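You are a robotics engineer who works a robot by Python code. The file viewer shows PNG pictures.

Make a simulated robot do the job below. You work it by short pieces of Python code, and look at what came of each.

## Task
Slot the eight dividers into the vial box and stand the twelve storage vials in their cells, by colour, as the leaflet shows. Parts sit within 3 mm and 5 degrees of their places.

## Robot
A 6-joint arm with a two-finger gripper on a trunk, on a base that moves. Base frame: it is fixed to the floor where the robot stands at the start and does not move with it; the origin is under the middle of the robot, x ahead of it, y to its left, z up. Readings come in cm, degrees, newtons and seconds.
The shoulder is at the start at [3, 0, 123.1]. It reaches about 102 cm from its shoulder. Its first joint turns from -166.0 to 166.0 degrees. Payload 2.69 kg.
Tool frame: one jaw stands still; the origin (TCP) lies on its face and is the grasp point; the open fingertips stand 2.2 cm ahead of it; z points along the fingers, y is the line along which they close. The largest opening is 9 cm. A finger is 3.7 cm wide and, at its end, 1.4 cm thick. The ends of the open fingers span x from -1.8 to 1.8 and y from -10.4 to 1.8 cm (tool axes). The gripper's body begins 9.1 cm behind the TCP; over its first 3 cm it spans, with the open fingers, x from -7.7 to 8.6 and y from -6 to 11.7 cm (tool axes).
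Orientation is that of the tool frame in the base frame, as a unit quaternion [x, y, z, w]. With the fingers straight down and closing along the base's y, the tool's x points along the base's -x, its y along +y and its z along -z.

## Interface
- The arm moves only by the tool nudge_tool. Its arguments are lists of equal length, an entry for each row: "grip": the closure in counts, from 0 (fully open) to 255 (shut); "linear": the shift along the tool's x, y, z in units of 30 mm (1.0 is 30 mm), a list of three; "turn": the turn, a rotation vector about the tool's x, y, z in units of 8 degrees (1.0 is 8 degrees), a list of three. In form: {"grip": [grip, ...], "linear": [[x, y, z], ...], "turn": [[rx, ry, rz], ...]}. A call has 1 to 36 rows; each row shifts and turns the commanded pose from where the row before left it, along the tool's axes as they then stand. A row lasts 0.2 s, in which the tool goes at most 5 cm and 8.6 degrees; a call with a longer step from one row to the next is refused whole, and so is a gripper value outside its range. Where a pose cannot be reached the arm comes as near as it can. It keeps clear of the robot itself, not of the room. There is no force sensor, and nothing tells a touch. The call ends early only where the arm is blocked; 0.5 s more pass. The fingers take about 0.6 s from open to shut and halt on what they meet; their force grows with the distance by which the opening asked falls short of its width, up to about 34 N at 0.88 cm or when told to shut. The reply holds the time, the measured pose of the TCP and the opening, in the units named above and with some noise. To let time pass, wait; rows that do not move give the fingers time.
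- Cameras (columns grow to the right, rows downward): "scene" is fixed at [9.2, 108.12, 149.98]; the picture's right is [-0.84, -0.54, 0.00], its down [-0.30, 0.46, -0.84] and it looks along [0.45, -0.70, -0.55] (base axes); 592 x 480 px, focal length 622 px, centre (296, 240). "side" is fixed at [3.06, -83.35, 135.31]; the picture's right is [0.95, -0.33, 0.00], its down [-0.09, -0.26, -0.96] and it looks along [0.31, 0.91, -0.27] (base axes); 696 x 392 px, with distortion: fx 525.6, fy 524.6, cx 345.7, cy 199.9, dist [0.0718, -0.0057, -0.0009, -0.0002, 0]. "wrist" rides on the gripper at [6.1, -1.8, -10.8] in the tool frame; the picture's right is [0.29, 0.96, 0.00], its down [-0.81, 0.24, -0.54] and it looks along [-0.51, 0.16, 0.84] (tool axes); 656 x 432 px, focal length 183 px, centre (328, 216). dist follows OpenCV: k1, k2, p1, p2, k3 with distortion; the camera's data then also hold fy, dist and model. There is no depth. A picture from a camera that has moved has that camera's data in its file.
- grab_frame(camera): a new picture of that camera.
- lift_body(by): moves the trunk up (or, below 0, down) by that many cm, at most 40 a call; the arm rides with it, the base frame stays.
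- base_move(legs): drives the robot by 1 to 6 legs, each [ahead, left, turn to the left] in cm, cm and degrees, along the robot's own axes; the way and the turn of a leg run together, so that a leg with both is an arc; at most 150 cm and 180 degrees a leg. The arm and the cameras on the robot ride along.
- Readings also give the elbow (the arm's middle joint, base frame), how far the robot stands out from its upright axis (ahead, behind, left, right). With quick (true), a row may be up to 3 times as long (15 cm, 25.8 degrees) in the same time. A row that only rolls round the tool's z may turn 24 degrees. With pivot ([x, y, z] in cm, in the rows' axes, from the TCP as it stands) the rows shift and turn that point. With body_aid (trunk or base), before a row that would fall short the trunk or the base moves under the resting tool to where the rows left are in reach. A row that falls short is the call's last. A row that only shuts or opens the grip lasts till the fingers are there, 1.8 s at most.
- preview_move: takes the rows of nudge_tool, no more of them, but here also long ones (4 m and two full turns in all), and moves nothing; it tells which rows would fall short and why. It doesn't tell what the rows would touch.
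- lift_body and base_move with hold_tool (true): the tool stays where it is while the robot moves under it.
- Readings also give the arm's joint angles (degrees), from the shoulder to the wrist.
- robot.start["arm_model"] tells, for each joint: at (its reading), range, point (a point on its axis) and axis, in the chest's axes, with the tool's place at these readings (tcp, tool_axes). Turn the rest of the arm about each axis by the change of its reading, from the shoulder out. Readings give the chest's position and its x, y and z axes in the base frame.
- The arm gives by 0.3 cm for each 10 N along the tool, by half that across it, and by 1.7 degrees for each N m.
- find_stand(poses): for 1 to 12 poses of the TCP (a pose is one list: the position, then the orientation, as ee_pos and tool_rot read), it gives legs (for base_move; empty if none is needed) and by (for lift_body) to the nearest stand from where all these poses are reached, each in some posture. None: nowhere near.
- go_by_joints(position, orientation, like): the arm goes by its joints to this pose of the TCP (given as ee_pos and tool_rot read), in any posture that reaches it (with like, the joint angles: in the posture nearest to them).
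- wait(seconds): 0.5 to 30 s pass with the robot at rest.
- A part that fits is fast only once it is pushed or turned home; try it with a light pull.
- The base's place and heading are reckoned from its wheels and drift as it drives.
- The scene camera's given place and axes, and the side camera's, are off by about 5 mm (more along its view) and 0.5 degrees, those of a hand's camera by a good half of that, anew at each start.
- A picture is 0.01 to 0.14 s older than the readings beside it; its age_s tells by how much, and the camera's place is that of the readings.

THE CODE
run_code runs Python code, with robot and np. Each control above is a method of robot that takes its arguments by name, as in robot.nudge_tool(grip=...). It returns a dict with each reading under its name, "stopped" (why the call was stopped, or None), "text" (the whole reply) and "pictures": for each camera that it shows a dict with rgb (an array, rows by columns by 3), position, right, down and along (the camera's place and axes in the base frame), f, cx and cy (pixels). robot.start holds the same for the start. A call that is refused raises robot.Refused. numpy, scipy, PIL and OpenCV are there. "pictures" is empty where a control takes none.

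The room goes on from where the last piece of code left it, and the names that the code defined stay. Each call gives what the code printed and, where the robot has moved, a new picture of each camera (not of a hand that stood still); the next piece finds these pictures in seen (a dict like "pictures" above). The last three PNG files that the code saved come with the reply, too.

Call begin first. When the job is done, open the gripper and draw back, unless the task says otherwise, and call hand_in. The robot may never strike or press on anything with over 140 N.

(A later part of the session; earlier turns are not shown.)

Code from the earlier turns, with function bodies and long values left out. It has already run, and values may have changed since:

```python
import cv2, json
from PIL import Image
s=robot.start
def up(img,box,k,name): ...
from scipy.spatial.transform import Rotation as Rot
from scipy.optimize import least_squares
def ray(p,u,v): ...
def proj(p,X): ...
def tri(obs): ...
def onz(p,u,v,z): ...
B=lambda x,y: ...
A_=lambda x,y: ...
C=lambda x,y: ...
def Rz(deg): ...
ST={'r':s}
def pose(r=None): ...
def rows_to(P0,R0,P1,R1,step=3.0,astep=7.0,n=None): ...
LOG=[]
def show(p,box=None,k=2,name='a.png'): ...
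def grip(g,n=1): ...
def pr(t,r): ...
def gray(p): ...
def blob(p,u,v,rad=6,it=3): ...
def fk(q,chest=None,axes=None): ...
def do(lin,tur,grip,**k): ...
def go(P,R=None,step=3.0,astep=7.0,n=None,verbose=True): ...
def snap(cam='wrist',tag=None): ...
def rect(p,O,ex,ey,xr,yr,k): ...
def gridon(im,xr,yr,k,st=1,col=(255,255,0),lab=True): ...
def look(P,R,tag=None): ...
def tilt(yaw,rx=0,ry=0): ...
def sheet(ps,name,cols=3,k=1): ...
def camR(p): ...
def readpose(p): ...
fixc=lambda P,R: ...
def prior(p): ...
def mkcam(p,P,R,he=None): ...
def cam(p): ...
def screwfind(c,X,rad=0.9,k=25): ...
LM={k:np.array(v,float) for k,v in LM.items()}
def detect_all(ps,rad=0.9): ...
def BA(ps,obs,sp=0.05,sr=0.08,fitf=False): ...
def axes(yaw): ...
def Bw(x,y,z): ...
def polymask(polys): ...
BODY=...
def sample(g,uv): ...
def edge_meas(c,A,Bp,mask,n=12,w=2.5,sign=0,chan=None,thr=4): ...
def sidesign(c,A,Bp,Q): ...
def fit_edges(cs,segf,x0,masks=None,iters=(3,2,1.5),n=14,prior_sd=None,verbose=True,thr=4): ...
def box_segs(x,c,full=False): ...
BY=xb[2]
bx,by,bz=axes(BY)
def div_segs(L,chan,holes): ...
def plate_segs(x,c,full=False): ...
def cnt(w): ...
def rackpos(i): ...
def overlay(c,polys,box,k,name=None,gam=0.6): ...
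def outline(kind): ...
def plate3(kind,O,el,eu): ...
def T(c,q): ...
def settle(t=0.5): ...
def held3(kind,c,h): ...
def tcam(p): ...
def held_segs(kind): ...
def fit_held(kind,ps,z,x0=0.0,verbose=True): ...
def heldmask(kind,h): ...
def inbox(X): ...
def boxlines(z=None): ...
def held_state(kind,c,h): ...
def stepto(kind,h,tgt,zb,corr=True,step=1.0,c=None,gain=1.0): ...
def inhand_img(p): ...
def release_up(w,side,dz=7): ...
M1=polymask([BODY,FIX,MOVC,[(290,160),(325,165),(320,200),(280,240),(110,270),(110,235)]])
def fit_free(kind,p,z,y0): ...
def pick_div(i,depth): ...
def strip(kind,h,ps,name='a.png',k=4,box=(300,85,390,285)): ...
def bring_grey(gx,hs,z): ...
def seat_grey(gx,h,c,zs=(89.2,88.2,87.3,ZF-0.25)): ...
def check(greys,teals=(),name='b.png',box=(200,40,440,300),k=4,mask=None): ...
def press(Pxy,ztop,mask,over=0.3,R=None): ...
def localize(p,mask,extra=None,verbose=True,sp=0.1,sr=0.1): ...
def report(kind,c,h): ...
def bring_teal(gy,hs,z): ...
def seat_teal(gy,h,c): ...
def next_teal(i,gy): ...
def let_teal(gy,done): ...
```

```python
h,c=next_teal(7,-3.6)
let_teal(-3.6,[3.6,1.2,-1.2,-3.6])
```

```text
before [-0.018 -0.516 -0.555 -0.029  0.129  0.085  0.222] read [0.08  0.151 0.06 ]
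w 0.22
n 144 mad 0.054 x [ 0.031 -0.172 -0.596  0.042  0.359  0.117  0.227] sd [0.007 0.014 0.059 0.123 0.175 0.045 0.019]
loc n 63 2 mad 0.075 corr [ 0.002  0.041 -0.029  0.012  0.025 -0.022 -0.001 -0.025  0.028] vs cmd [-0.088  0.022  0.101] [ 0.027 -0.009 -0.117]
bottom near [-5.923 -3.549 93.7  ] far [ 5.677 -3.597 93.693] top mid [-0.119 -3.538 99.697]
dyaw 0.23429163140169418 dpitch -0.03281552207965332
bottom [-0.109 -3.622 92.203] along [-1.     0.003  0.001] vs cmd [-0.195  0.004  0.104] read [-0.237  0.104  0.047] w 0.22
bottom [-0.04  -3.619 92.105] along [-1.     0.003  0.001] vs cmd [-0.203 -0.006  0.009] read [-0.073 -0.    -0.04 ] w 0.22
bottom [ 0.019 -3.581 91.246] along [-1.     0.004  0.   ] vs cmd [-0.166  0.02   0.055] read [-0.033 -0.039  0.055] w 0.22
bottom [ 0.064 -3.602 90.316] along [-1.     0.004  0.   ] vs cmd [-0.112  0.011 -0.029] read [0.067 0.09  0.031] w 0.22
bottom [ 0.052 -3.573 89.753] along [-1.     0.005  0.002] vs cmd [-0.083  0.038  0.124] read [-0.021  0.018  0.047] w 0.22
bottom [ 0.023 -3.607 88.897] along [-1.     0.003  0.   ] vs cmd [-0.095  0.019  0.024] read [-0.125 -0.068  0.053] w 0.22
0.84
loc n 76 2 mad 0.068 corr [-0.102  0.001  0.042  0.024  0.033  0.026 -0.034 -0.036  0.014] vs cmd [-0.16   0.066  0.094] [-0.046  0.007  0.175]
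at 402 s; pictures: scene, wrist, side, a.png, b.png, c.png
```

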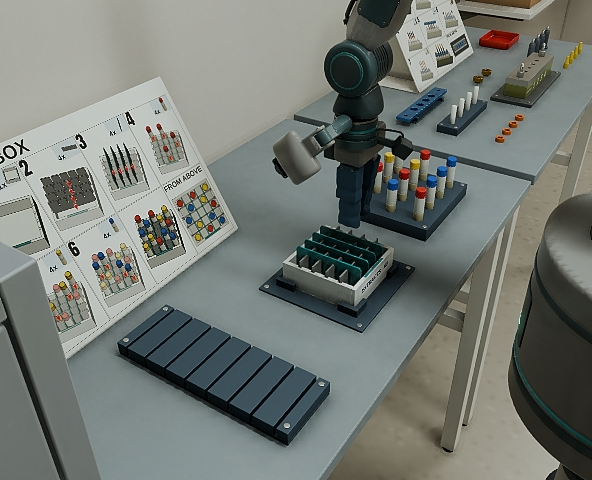

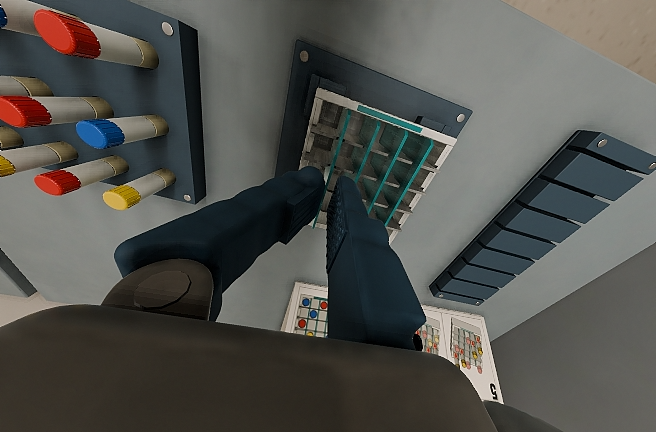

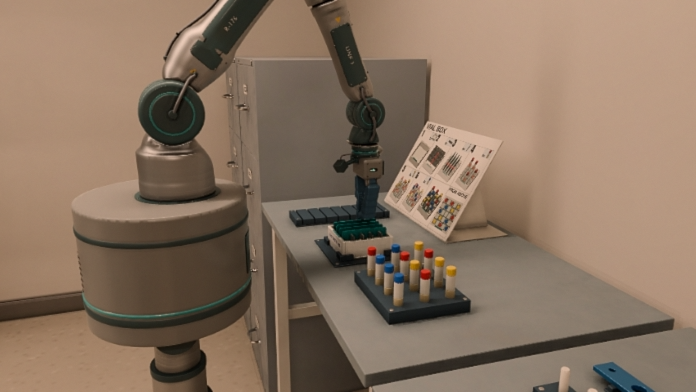

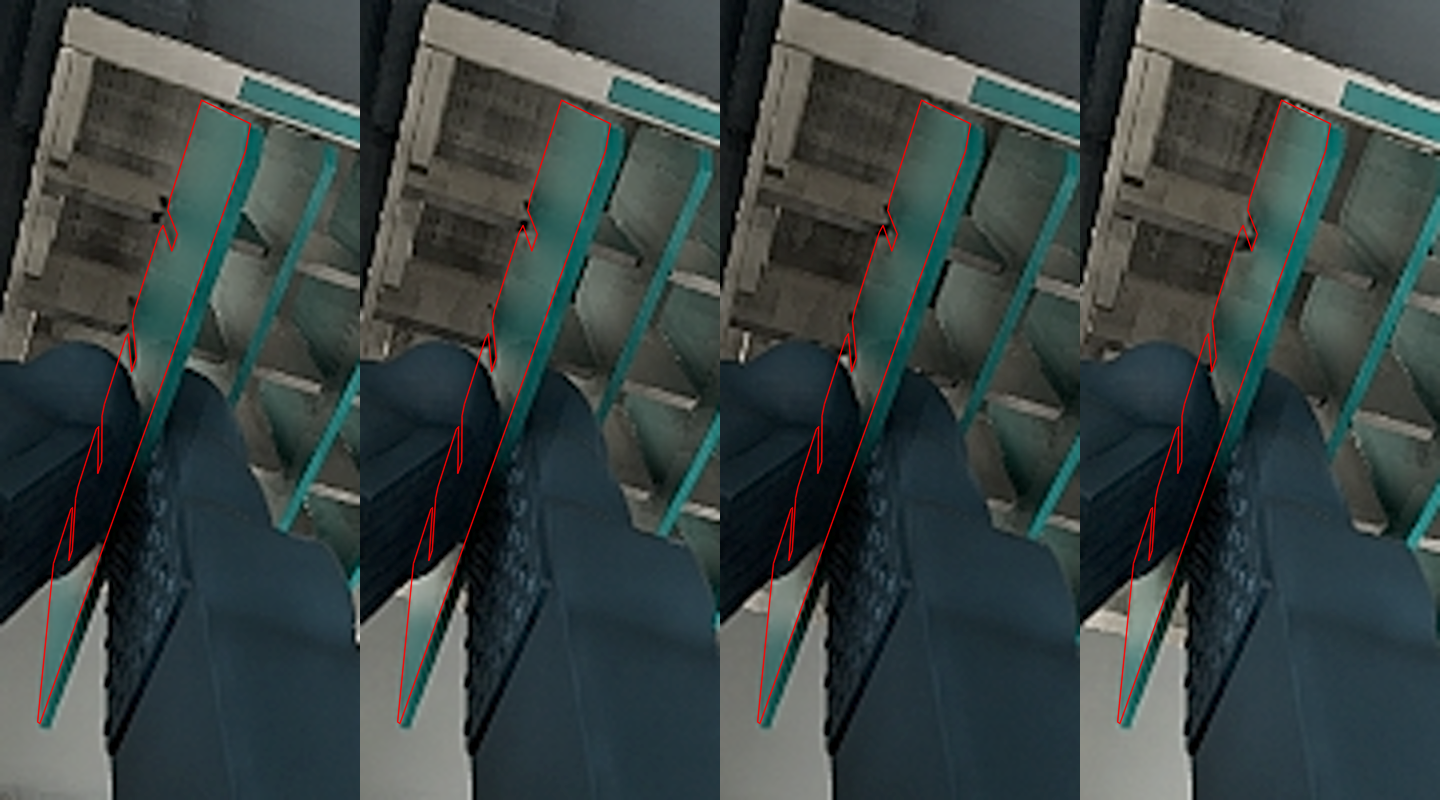

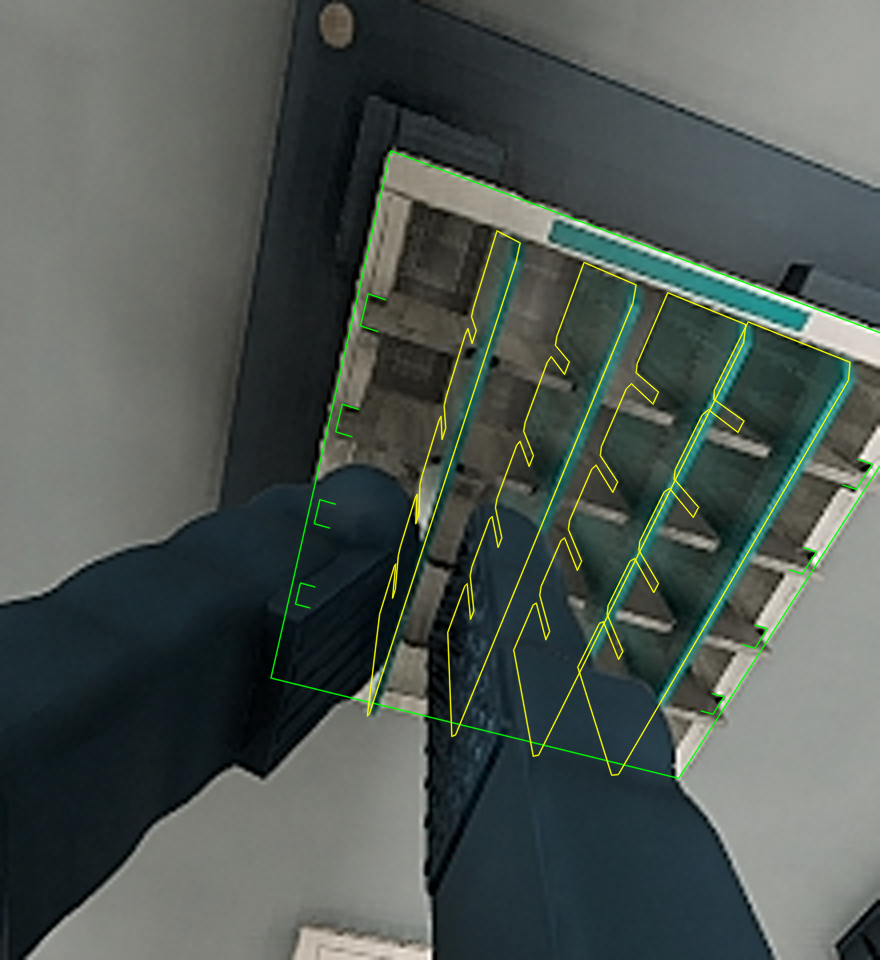

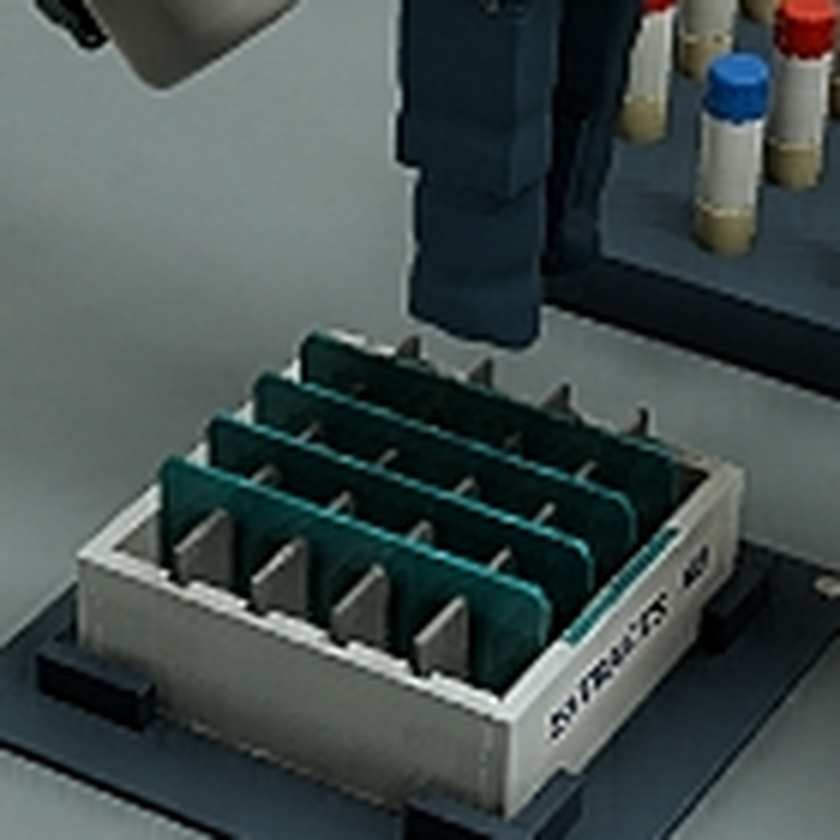

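```python
for gy in (-3.6,-1.2,1.2,3.6): press(Bw(0,gy,0),92.8,M1,over=0.35)
go(Bw(2,0,101),BY,verbose=False)
# vials
COL={'R':[1,-0.5,-0.5],'Y':[0.5,0.5,-1],'B':[-0.7,-0.3,1]}
ims=[]
for i in (53,54,55,56):
    c=cam(LOG[i]);im=rect(c,[48.3,7.5,95.0],[0,-1,0],[-1,0,0],(-10,10),(-8,8),40);ims.append(gridon(im,(-10,10),(-8,8),40,col=(255,255,255)))
Image.fromarray(np.vstack([np.hstack(ims[:2]),np.hstack(ims[2:])])).save('a.png')
```

```text
press cmd/seen/read [(np.float64(95.15), np.float64(95.2), 95.22), (np.float64(94.65), np.float64(94.97), 95.06)] tip at 92.77
press cmd/seen/read [(np.float64(95.15), np.float64(95.16), 95.15), (np.float64(94.65), np.float64(94.99), 94.97)] tip at 92.78999999999999
press cmd/seen/read [(np.float64(95.15), np.float64(95.2), 95.13), (np.float64(94.65), np.float64(94.99), 95.14)] tip at 92.78999999999999
press cmd/seen/read [(np.float64(95.15), np.float64(95.2), 95.19), (np.float64(94.65), np.float64(94.99), 94.97)] tip at 92.78999999999999
at 422 s; pictures: scene, wrist, side, a.png
```

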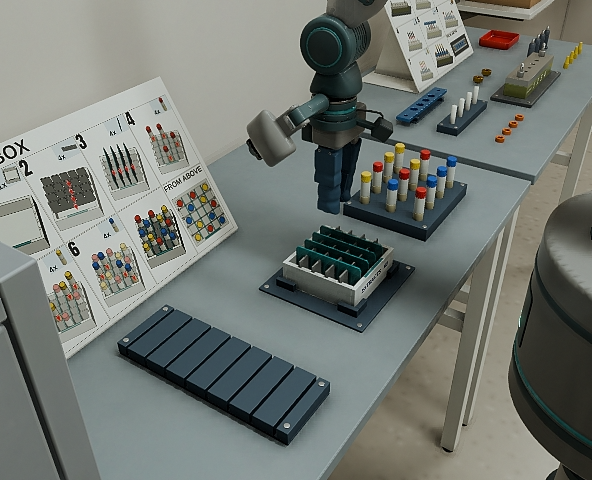

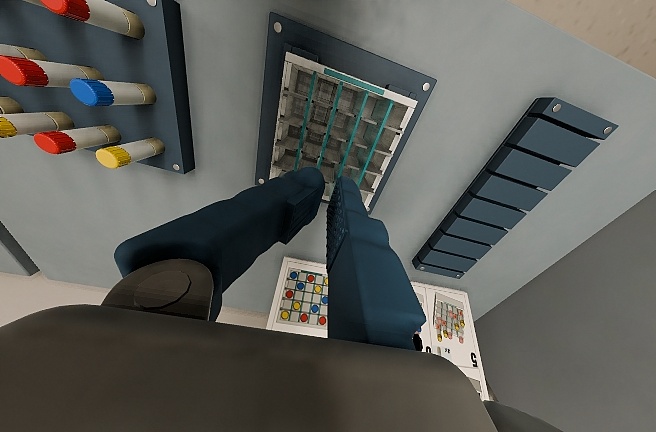

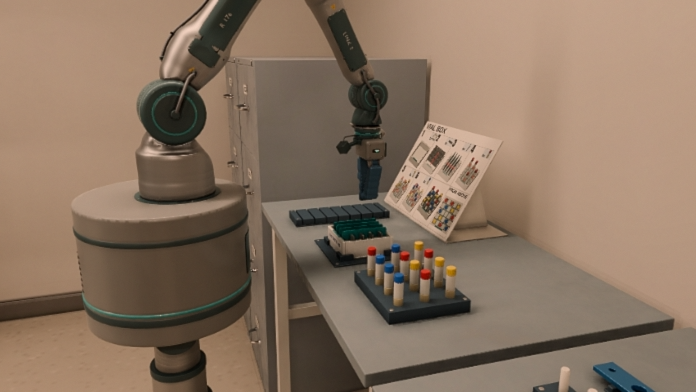

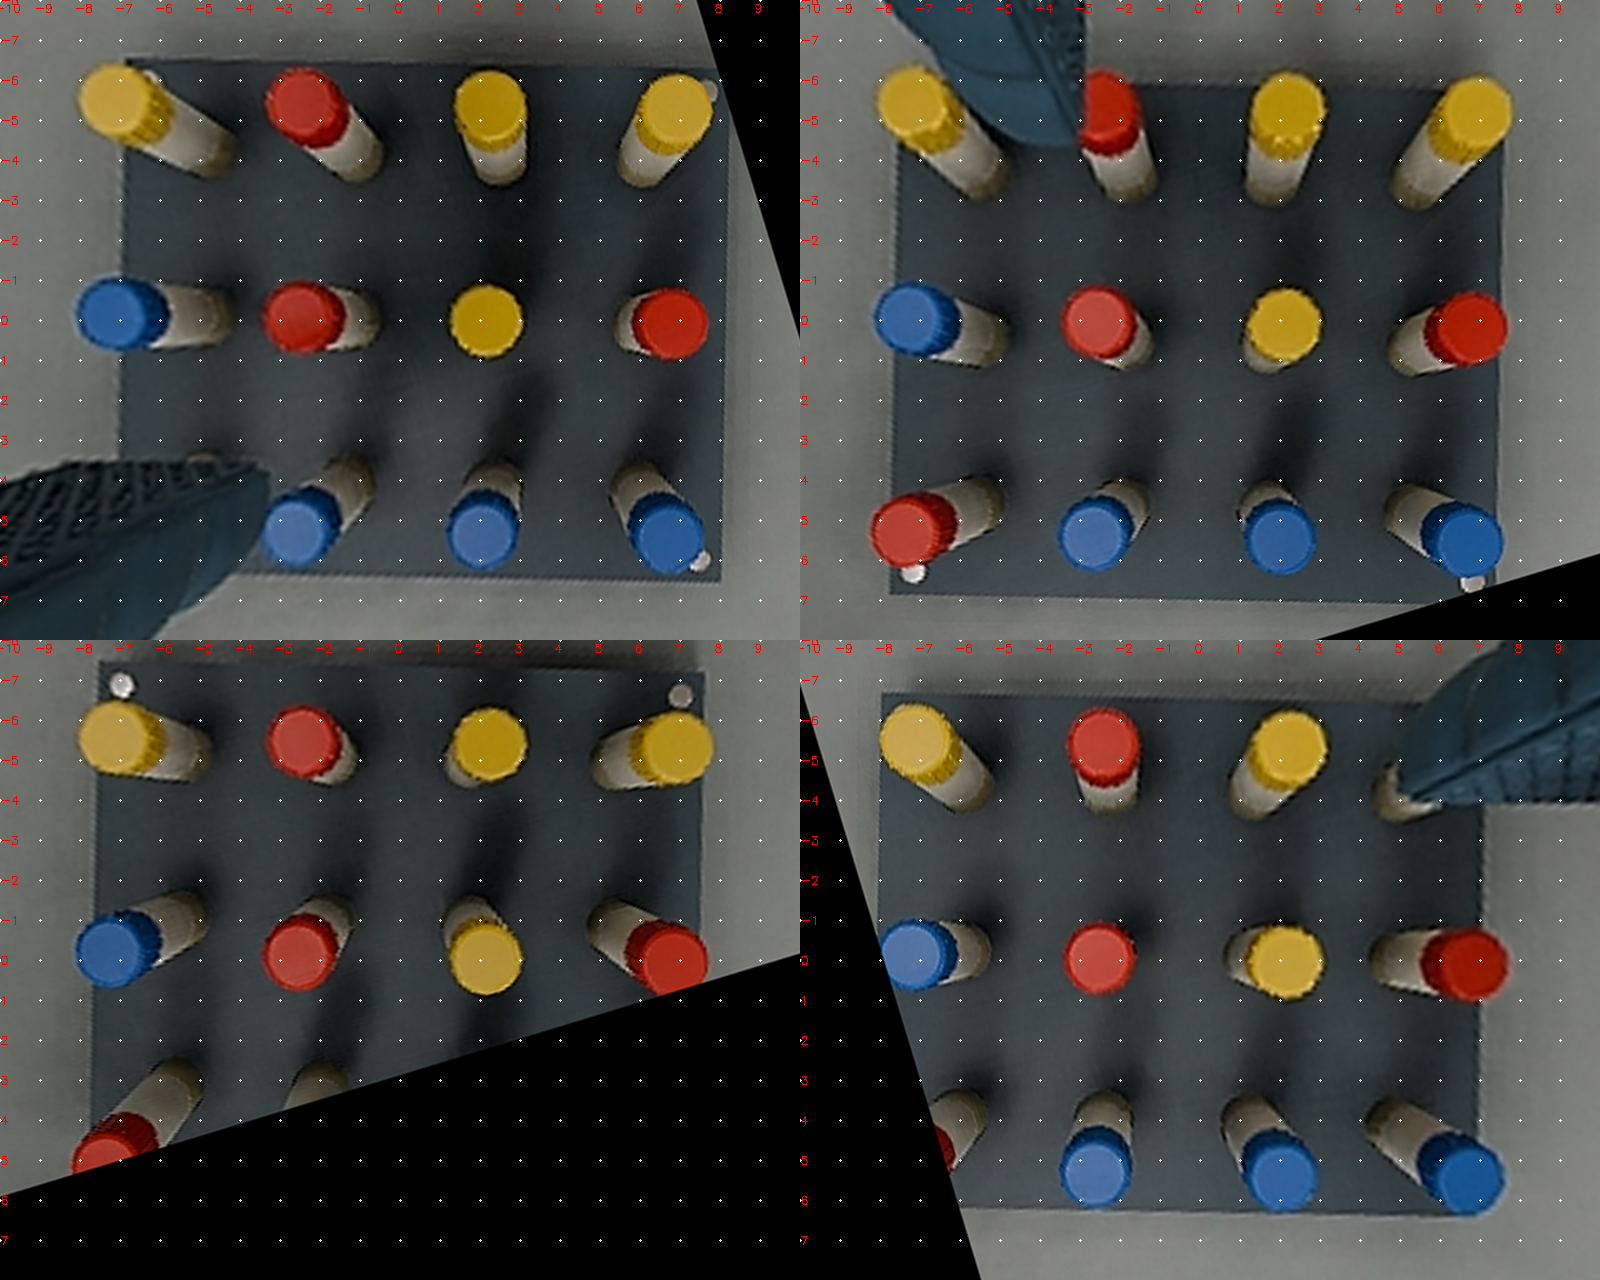

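```python
def cap_segs(col,hc=1.1):
    ch=COL[col]
    def f(x,c,full=False):
        O=np.array(x[:3]);r=x[3];S=[]
        v=O-c['position'];rho=np.hypot(v[0],v[1]);a0=np.arctan2(v[1],v[0])
        for k in range(16):
            a=a0+(k+0.5)*np.pi/8;n=np.array([np.cos(a),np.sin(a),0]);t=np.array([-n[1],n[0],0])
            d=(O+n*r-c['position'])@n
            ok=full or d>0.3
            Q=O+n*r-[0,0,0.05]
            S.append((Q-t*0.1,Q+t*0.1,-n,ch,1) if ok else None)
        for sg in(1,-1):
            a=a0+sg*(np.pi/2+np.arcsin(min(1,r/max(rho,1e-3))));n=np.array([np.cos(a),np.sin(a),0])
            S.append((O+n*r-[0,0,0.2],O+n*r-[0,0,hc-0.1],-n,ch,2) if (full or rho>4) else None)
        return S
    return f
RC=[['R','B','B','B'],['B','R','Y','R'],['Y','R','Y','Y']]
VR={}
cs=[cam(LOG[i]) for i in (52,53,54,55,56,57,37,30,34)]
for i in range(3):
    for j in range(4):
        x0=[48.3+(i-1)*5.3+0.08*(1.5-j)+0.05,7.68+(1.5-j)*4.65-0.09*(i-1),95.0,0.9]
        x,_=fit_edges(cs,cap_segs(RC[i][j]),x0,iters=(2.5,1.5),verbose=False,prior_sd=[0.3,0.3,0.3,0.1]);VR[i,j]=x;print(i,j,RC[i][j],x,len(_))
ims=[]
for pi,key in ((37,(1,0)),(34,(0,0)),(40,(1,0)),(41,(2,0)),(30,(0,0))):
    c=cam(LOG[pi]);O=np.array([*VR[key][:2],0]);v=O-c['position'];v[2]=0;v/=np.linalg.norm(v);e=np.cross(v,bz)
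    im=rect(c,O,e,-bz,(-2,2),(-97,-86),80);ims.append(gridon(im,(-2,2),(-97,-86),80,st=0.5,col=(255,255,255)))
Image.fromarray(np.hstack(ims)).save('a.png')
```

```text
0 0 R [42.919 15.045 94.6    0.889] 38
0 1 B [42.836 10.214 94.606  0.884] 36
0 2 B [42.773  5.46  94.554  0.909] 38
0 3 B [42.673  0.665 94.659  0.875] 31
1 0 B [48.416 14.937 94.567  0.895] 69
1 1 R [48.344 10.139 94.598  0.889] 68
1 2 Y [48.261  5.332 94.616  0.905] 51
1 3 R [48.16   0.534 94.518  0.896] 43
2 0 Y [53.931 14.831 94.555  0.913] 77
2 1 R [53.834 10.047 94.599  0.89 ] 72
2 2 Y [53.735  5.26  94.614  0.913] 67
2 3 Y [53.635  0.518 94.647  0.918] 40
at 422 s; pictures: a.png
```

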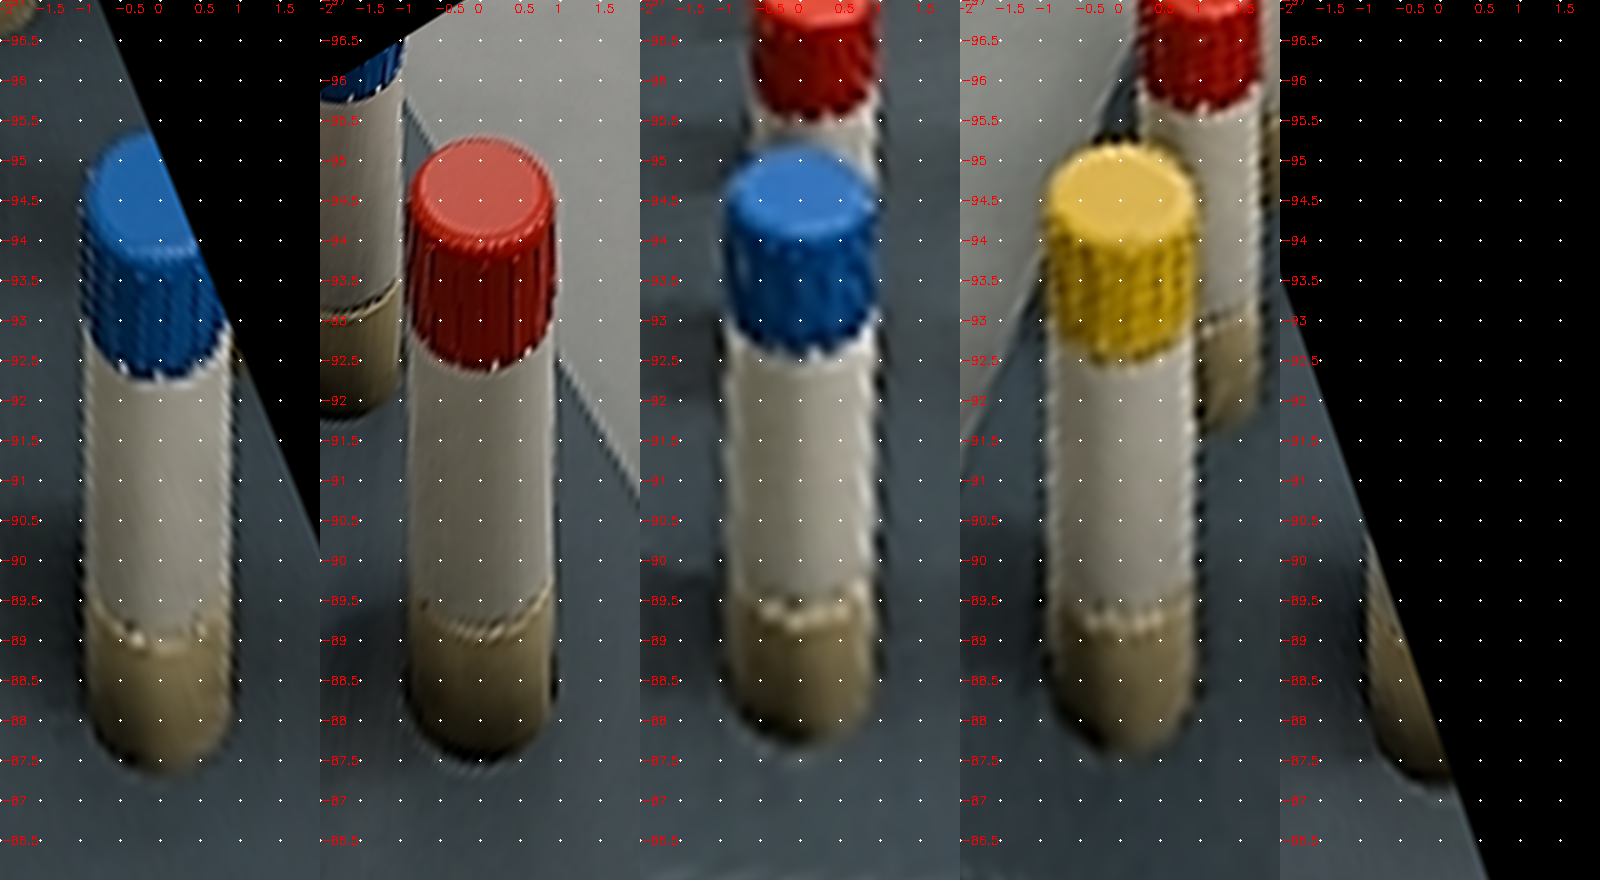

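```python
from scipy.spatial import ConvexHull
def foot(off,w,gap):
    """finger outlines round the vial centre; tool x,y; vial sits at tool x=off"""
    f=np.array([(-1.85,0),(1.85,0),(1.85,1.1),(1.0,1.95),(-1.0,1.95),(-1.85,1.1)])+[-off,0.85+gap]
    y0=0.85+gap-w
    m=np.array([(-1.6,0),(1.6,0),(2.15,-0.7),(2.15,-1.6),(1.85,-3.2),(-1.85,-3.2),(-2.15,-1.6),(-2.15,-0.7)])+[-off,y0]
    return f,m
def pdist(poly,q):
    return -cv2.pointPolygonTest((poly*100).astype(np.float32),(float(q[0]*100),float(q[1]*100)),True)/100
def clear(yaw,off,w,gap,nb):
    if not len(nb): return 9
    M=Rz(yaw).as_matrix()[:2,:2];q=np.array(nb)@M
    return min(pdist(po,a) for po in foot(off,w,gap) for a in q)-0.9
cellxy=lambda i,j:np.array([(i-2)*2.4,(2-j)*2.4])
ORDER=[('R',(4,0)),('R',(4,2)),('R',(2,4)),('R',(0,2)),('Y',(3,3)),('Y',(4,4)),('Y',(1,1)),('Y',(0,0)),('B',(3,1)),('B',(2,0)),('B',(1,3)),('B',(0,4))]
placed=[]
for col,ce in ORDER:
    nb=[cellxy(*a)-cellxy(*ce) for a in placed];out=[]
    for off in (0,0.5,-0.5,0.9,-0.9):
        cl=[(round(min(clear(y,off,2.3,0.12,nb),1.5),2),-abs(y),y) for y in range(-165,166,5)];b=max(cl);out.append((off,b[2],b[0]))
    print(col,ce,out);placed.append(ce)
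left=set(VR)
PICK=[(0,0),(1,3),(1,1),(2,1),(2,0),(2,3),(1,2),(2,2),(1,0),(0,1),(0,2),(0,3)]
for k in PICK:
    left.discard(k);nb=[VR[a][:2]-VR[k][:2] for a in left];out=[]
    for off in (0,0.9,-0.9):
        cl=[(round(min(clear(y,off,2.6,0.3,nb),1.0),2),-abs(y),y) for y in range(-140,136,5)];b=max(cl);out.append((off,b[2],b[0]))
    print(RC[k[0]][k[1]],k,out)
```

```text
R (4, 0) [(0, 0, 1.5), (0.5, 0, 1.5), (-0.5, 0, 1.5), (0.9, 0, 1.5), (-0.9, 0, 1.5)]
R (4, 2) [(0, 65, 1.5), (0.5, -45, 1.5), (-0.5, 45, 1.5), (0.9, -30, 1.5), (-0.9, 30, 1.5)]
R (2, 4) [(0, 0, 1.5), (0.5, 0, 1.5), (-0.5, 0, 1.5), (0.9, 0, 1.5), (-0.9, 0, 1.5)]
R (0, 2) [(0, 0, 1.5), (0.5, 0, 1.5), (-0.5, 0, 1.5), (0.9, -10, 1.5), (-0.9, 0, 1.5)]
Y (3, 3) [(0, 45, 0.92), (0.5, 50, 0.73), (-0.5, 40, 0.73), (0.9, 50, 0.46), (-0.9, 40, 0.46)]
Y (4, 4) [(0, -35, 0.64), (0.5, -35, 1.13), (-0.5, 125, 1.13), (0.9, -35, 1.5), (-0.9, 125, 1.5)]
Y (1, 1) [(0, 40, 1.09), (0.5, 45, 1.36), (-0.5, -130, 1.49), (0.9, 45, 1.36), (-0.9, -125, 1.5)]
Y (0, 0) [(0, 130, 1.09), (0.5, 130, 1.49), (-0.5, -50, 1.13), (0.9, 125, 1.5), (-0.9, -50, 1.5)]
B (3, 1) [(0, -165, -0.39), (0.5, -165, -0.04), (-0.5, -25, -0.27), (0.9, -165, 0.24), (-0.9, -25, 0.04)]
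B (2, 0) [(0, 165, -0.39), (0.5, -160, -0.17), (-0.5, 160, -0.17), (0.9, 115, 0.04), (-0.9, -115, 0.04)]
B (1, 3) [(0, -45, 0.92), (0.5, -40, 0.73), (-0.5, -50, 0.73), (0.9, -40, 0.46), (-0.9, -50, 0.46)]
B (0, 4) [(0, 35, 0.64), (0.5, -125, 1.13), (-0.5, 35, 1.13), (0.9, -125, 1.5), (-0.9, 35, 1.5)]
R (0, 0) [(0, -60, 1.0), (0.9, -80, 1.0), (-0.9, -45, 1.0)]
R (1, 3) [(0, -45, 1.0), (0.9, -20, 1.0), (-0.9, 15, 1.0)]
R (1, 1) [(0, -130, 0.63), (0.9, -65, 0.37), (-0.9, 65, 0.44)]
R (2, 1) [(0, 60, 1.0), (0.9, 75, 1.0), (-0.9, 80, 1.0)]
Y (2, 0) [(0, 0, 1.0), (0.9, 0, 1.0), (-0.9, 0, 1.0)]
Y (2, 3) [(0, 50, 1.0), (0.9, -20, 1.0), (-0.9, 15, 1.0)]
Y (1, 2) [(0, 0, 1.0), (0.9, 0, 1.0), (-0.9, 0, 1.0)]
Y (2, 2) [(0, 0, 1.0), (0.9, 0, 1.0), (-0.9, 0, 1.0)]
B (1, 0) [(0, 0, 1.0), (0.9, 0, 1.0), (-0.9, 0, 1.0)]
B (0, 1) [(0, 60, 1.0), (0.9, 40, 1.0), (-0.9, -45, 1.0)]
B (0, 2) [(0, 60, 1.0), (0.9, 40, 1.0), (-0.9, -45, 1.0)]
B (0, 3) [(0, 0, 1.0), (0.9, 0, 1.0), (-0.9, 0, 1.0)]
at 422 s; pictures: none, as the robot has not moved
```

```python
ZV=94.6
def ucam(p): return mkcam(p,np.zeros(3),Rz(0))
MB=polymask([BODY])
def cap_in_tool(p,col,guess,zsd=0.05):
    g=np.array([-guess[0],guess[1],-guess[2],0.89])
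    x,rr=fit_edges([ucam(q) for q in p] if isinstance(p,list) else [ucam(p)],cap_full(col),g,masks=[MB]*9,iters=(4,2.5,1.5),verbose=False,prior_sd=[0.4,0.4,zsd,0.03])
    return np.array([-x[0],x[1],-x[2]]),x[3],len(rr),float(np.median(np.abs([a[3] for a in rr])))
def cap_full(col): return cap_segs(col,1.3)
def circ(O,ex,ey,r=0.9): 
    a=np.linspace(0,2*np.pi,40)[:,None];return np.array(O)+r*(np.cos(a)*ex+np.sin(a)*ey)
def vial_lines(c,v,L=8.1,ax=(0,0,1)):
    ex,ey=c['R'].apply([1,0,0]),c['R'].apply([0,1,0]);ax=np.array(ax,float)
    return [(circ(T(c,v+ax*d),ex,ey),(0,255,0)) for d in (0,1.4,L)]
def approach_vial(k,yaw,off=0,ztool=0.12):
    col=RC[k[0]][k[1]];R=Rz(yaw);V=np.array([*VR[k][:2],ZV])
    P=V-R.apply([off,-0.85-0.35,ztool])
    if ST['P'][2]<100: go(ST['P']*[1,1,0]+[0,0,101],verbose=False)
    go(P*[1,1,0]+[0,0,101],R,verbose=False)
    if abs(ST['r']['width']-2.6)>0.15: grip(cnt(2.6))
    go(P+[0,0,3.0],step=2,verbose=False);settle();p=snap()
    v,r,n,e=cap_in_tool(p,col,[off,-1.2,ztool+prior(p)[0][2]-P[2]]);print('above',v,r,n,e)
    d=np.clip(v[:2]-[off,-1.2],-0.3,0.3)
    go(P+R.apply([d[0],d[1],0]),step=0.8,verbose=False);settle();p=snap()
    v,r,n,e=cap_in_tool(p,col,[off,-1.2,prior(p)[0][2]-ZV]);print('around',v,r,n,e)
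    return p,v
p,v=approach_vial((0,0),-60)
c=cam(p);overlay(c,vial_lines(c,v),(260,120,400,260),7,'a.png',gam=0.8)
show(snap('scene'),(360,130,480,250),7,'c.png')
```

```text
above [-0.253 -1.214  3.143] 0.9090027976944741 10 0.09844465406253025
around [-0.008 -1.214  0.19 ] 0.8134418887495111 10 0.12387676045522353
at 429 s; pictures: scene, wrist, side, a.png, c.png
```

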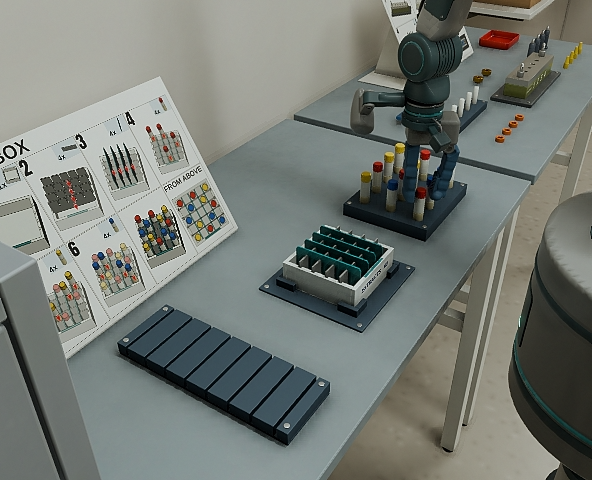

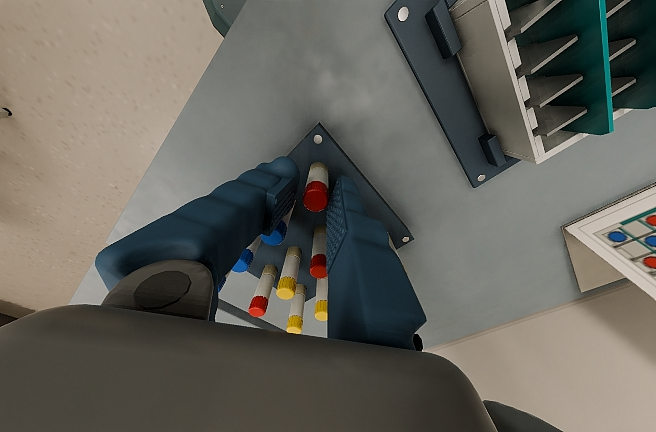

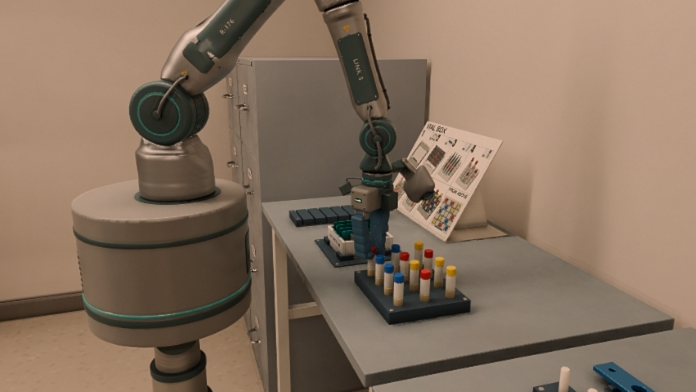

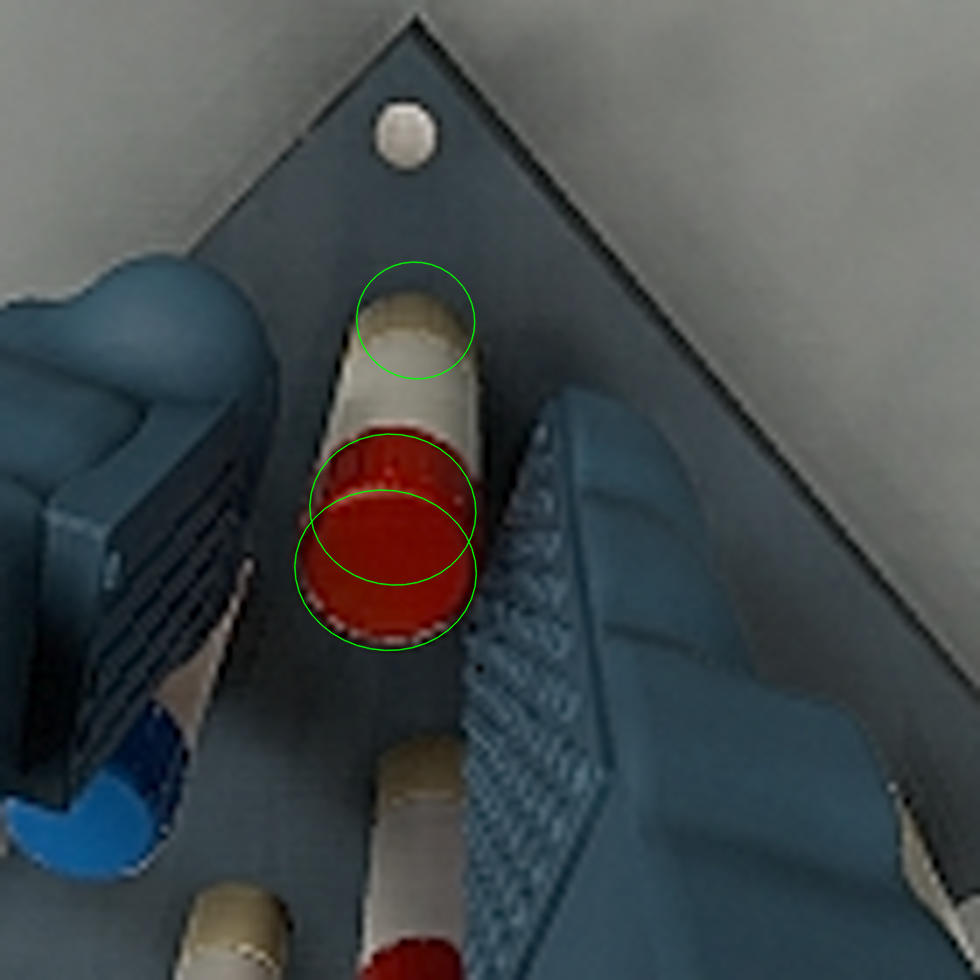

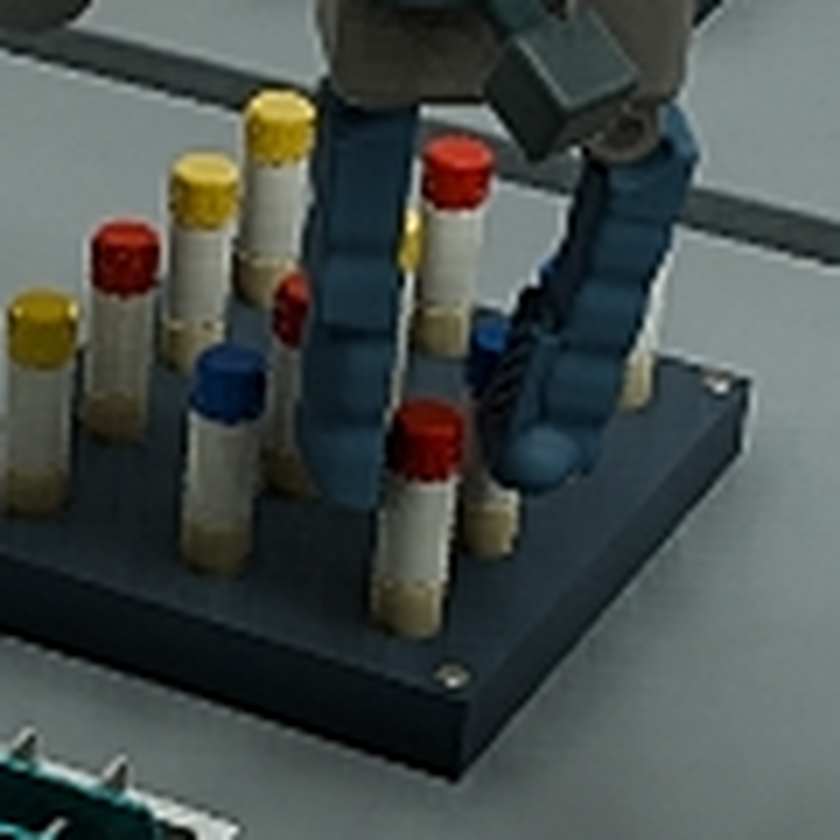

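```python
def vial_segs(col,label=True,L=None):
    ch=COL[col]
    def f(x,c,full=False):
        O=np.array(x[:3]);ax=np.array([x[3]/57.3,x[4]/57.3,-1]);S=[];r=0.9+x[5]
        v=O-c['position'];rho=np.hypot(v[0],v[1]);a0=np.arctan2(v[1],v[0])
        def arc(depth,rad,ks,q,chn):
            for k in ks:
                a=a0+k*np.pi/8;n=np.array([np.cos(a),np.sin(a),0]);t=np.array([-n[1],n[0],0]);Q=O+ax*depth+n*rad
                S.append((Q-t*0.1,Q+t*0.1,q*n,chn,1))
        arc(0.08,r-0.04,range(-3,4),-1,ch)
        arc(1.42,r,range(5,12),-1,ch)
        for sg in(1,-1):
            a=a0+sg*(np.pi/2+np.arcsin(min(1,r/max(rho,1e-3))));n=np.array([np.cos(a),np.sin(a),0])
            S.append((O+n*r+ax*0.2,O+n*r+ax*1.3,-n,ch,3))
            S.append((O+n*0.91+ax*1.8,O+n*0.91+ax*4.6,None,None,6))
        arc(x[6],0.9,range(6,11),-1,[-0.3,0,1.0])
        return S
    return f
def vial_in_tool(ps,col,guess,zsd=0.03,lab=4.8,labsd=0.02,tsd=1.0):
    g=np.array([-guess[0],guess[1],-guess[2],0,0,0,lab])
    x,rr=fit_edges([ucam(q) for q in ps],vial_segs(col),g,masks=[MB]*9,iters=(3.5,2,1.5),verbose=False,prior_sd=[0.4,0.4,zsd,tsd,tsd,0.03,labsd],thr=3)
    return np.array([-x[0],x[1],-x[2]]),np.array([-x[3]/57.3,x[4]/57.3,1]),x[5:],len(rr),round(float(np.median(np.abs([a[3] for a in rr]))),3)
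pr_=p
print(vial_in_tool([p],'R',v,labsd=0.5,tsd=0.05))
v,ax,*_=vial_in_tool([p],'R',v,labsd=0.5,tsd=0.05)
go(ST['P']+ST['R'].apply([0,v[1]+0.88,0]),verbose=False)
pb=snap()
print('w',grip(cnt(1.3)));settle();pg=snap();print(ST['r']['width'])
ims=[]
for q in (pr_,pb,pg):
    o=vial_in_tool([q],'R',[0,-0.9 if q is not pr_ else -1.2,v[2]],labsd=0.5,tsd=0.05);print(o)
    c=cam(q);ims.append(overlay(c,vial_lines(c,o[0],ax=o[1]),(280,140,370,240),6,gam=0.8))
Image.fromarray(np.hstack(ims)).save('a.png')
```

```text
(array([ 0.043, -1.202,  0.193]), array([-0.,  0.,  1.]), array([0.004, 4.75 ]), 20, 0.121)
w 1.69
1.69
(array([ 0.042, -1.202,  0.196]), array([-0.,  0.,  1.]), array([0.004, 4.752]), 20, 0.122)
(array([ 0.057, -0.927,  0.193]), array([0., 0., 1.]), array([0.005, 4.501]), 22, 0.139)
(array([ 0.054, -0.86 ,  0.195]), array([0., 0., 1.]), array([-0.008,  4.755]), 23, 0.266)
at 430 s; pictures: scene, wrist, side, a.png
```

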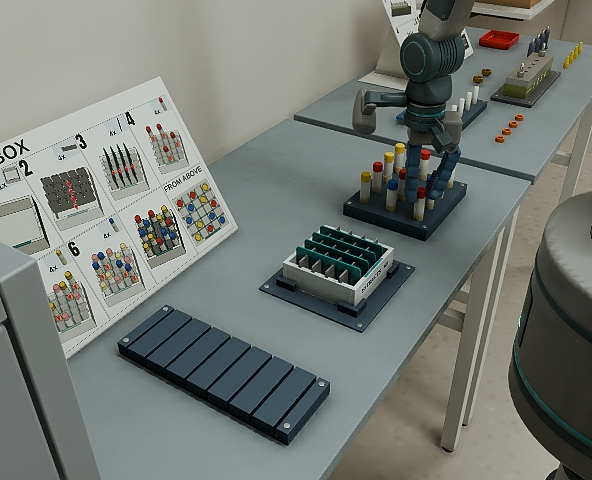

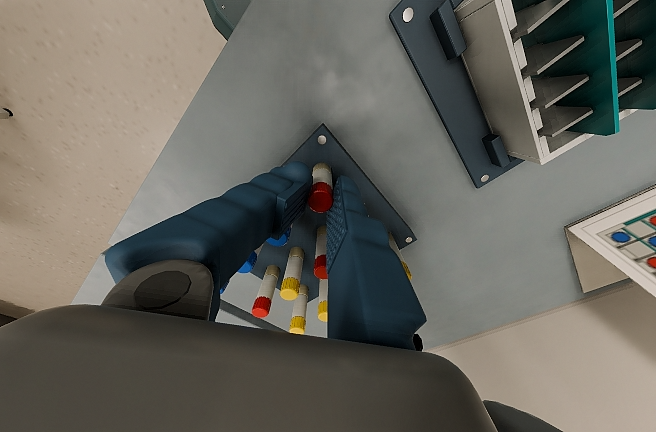

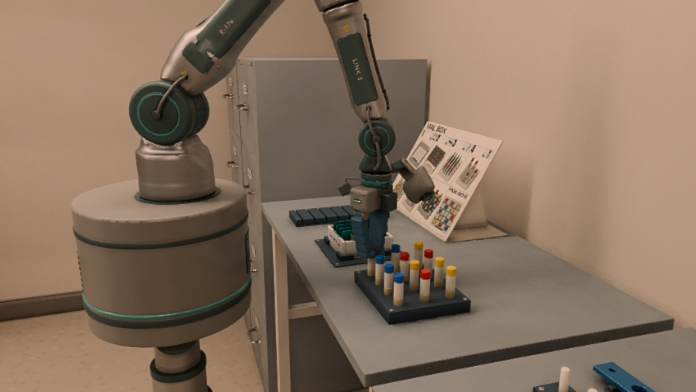

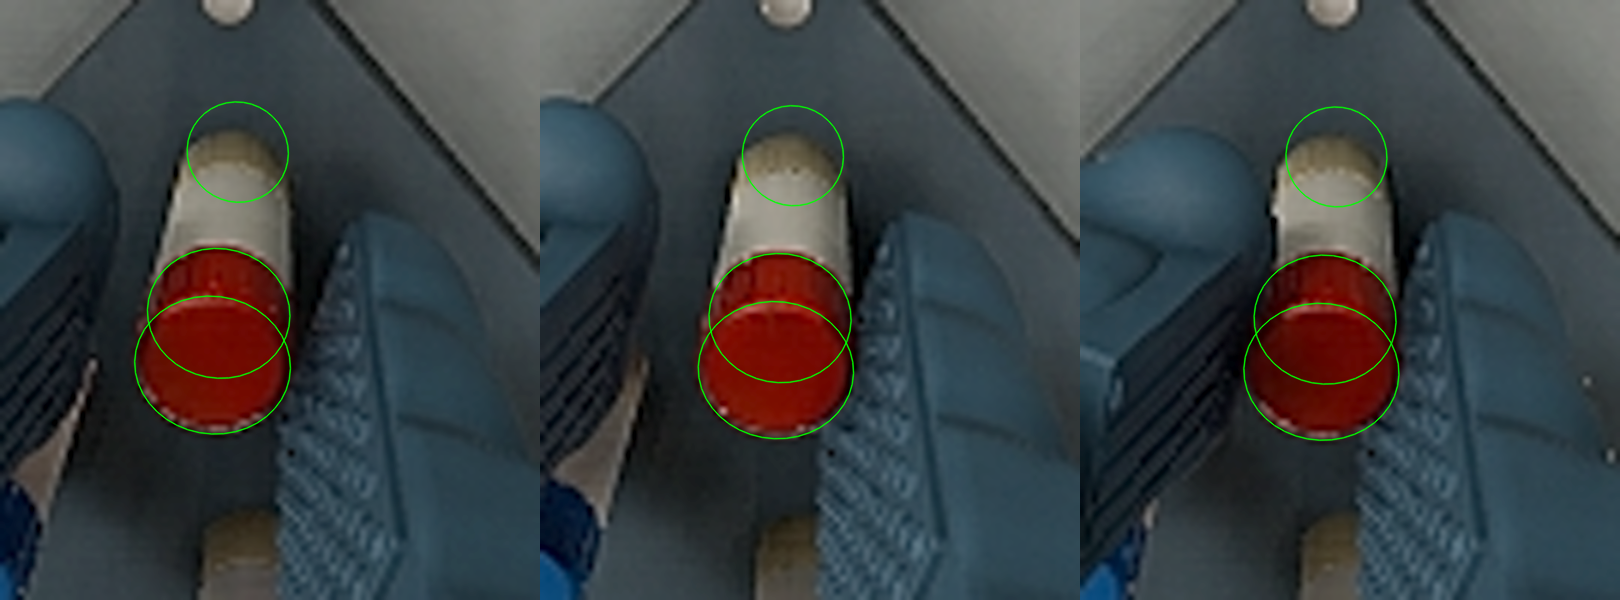

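```python
go(ST['P']+[0,0,2.6],step=0.6,verbose=False);p1=snap()
go(ST['P']+[0,0,8],step=2,verbose=False);settle();p2=snap();print(ST['r']['width'])
# scene camera calibration on screws
S0=s['pictures']['scene']
pts={'bfl':(359.5,324.5),'bfr':(408.5,267.7),'bbl':(266.5,286.3),'dfr':(321,383.5),'vfl':(424.5,226.3),'vbl':(349,202.5)}
X=[LM[k] for k in pts];U=[blob(S0,*pts[k],rad=3) for k in pts]
def capcentre(P,u,v,col):
    im=P['rgb'].astype(float)@np.array(COL[col]);return u,v
def mkfixed(P0,x):
    M=(Rot.from_rotvec(x[3:6],degrees=True)*camR(P0)).as_matrix();q=dict(P0);q.update(position=P0['position']+x[:3],right=M[:,0],down=M[:,1],along=M[:,2],cx=P0['cx']-0.5,cy=P0['cy']-0.5);return q
o=least_squares(lambda x:np.r_[(proj(mkfixed(S0,x),np.array(X))-np.array(U)).ravel()/0.3,x[:3]/1.2,x[3:]/0.6],np.zeros(6));print(o.x,o.fun[:12]*0.3);XS=o.x
def scam(p): return mkfixed(p,XS)
ps=snap('scene');c=cam(p2);o=vial_in_tool([p1,p2],'R',[0.05,-0.86,0.19],lab=4.75);print(o)
v=o[0];q=scam(ps);O=T(c,v);dv=O-q['position'];dv[2]=0;dv/=np.linalg.norm(dv);e=np.cross(dv,bz)
im=rect(q,O,e,-bz,(-4,4),(-2,10),70);a=gridon(im,(-4,4),(-2,10),70,st=1,col=(255,255,0))
b=overlay(c,vial_lines(c,v,ax=o[1]),(280,135,370,240),8,gam=0.8)
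Image.fromarray(np.hstack([a,b])).save('a.png')
```

```text
1.69
[ 1.565 -0.638 -1.467  0.807  0.341 -0.614] [ 0.181 -0.751 -1.01   1.545 -0.714 -0.412  0.39   0.395 -0.212 -1.848  1.396  1.085]
(array([ 0.051, -0.884,  0.196]), array([-0.001,  0.006,  1.   ]), array([0.014, 4.749]), 38, 0.153)
at 433 s; pictures: scene, wrist, side, a.png
```

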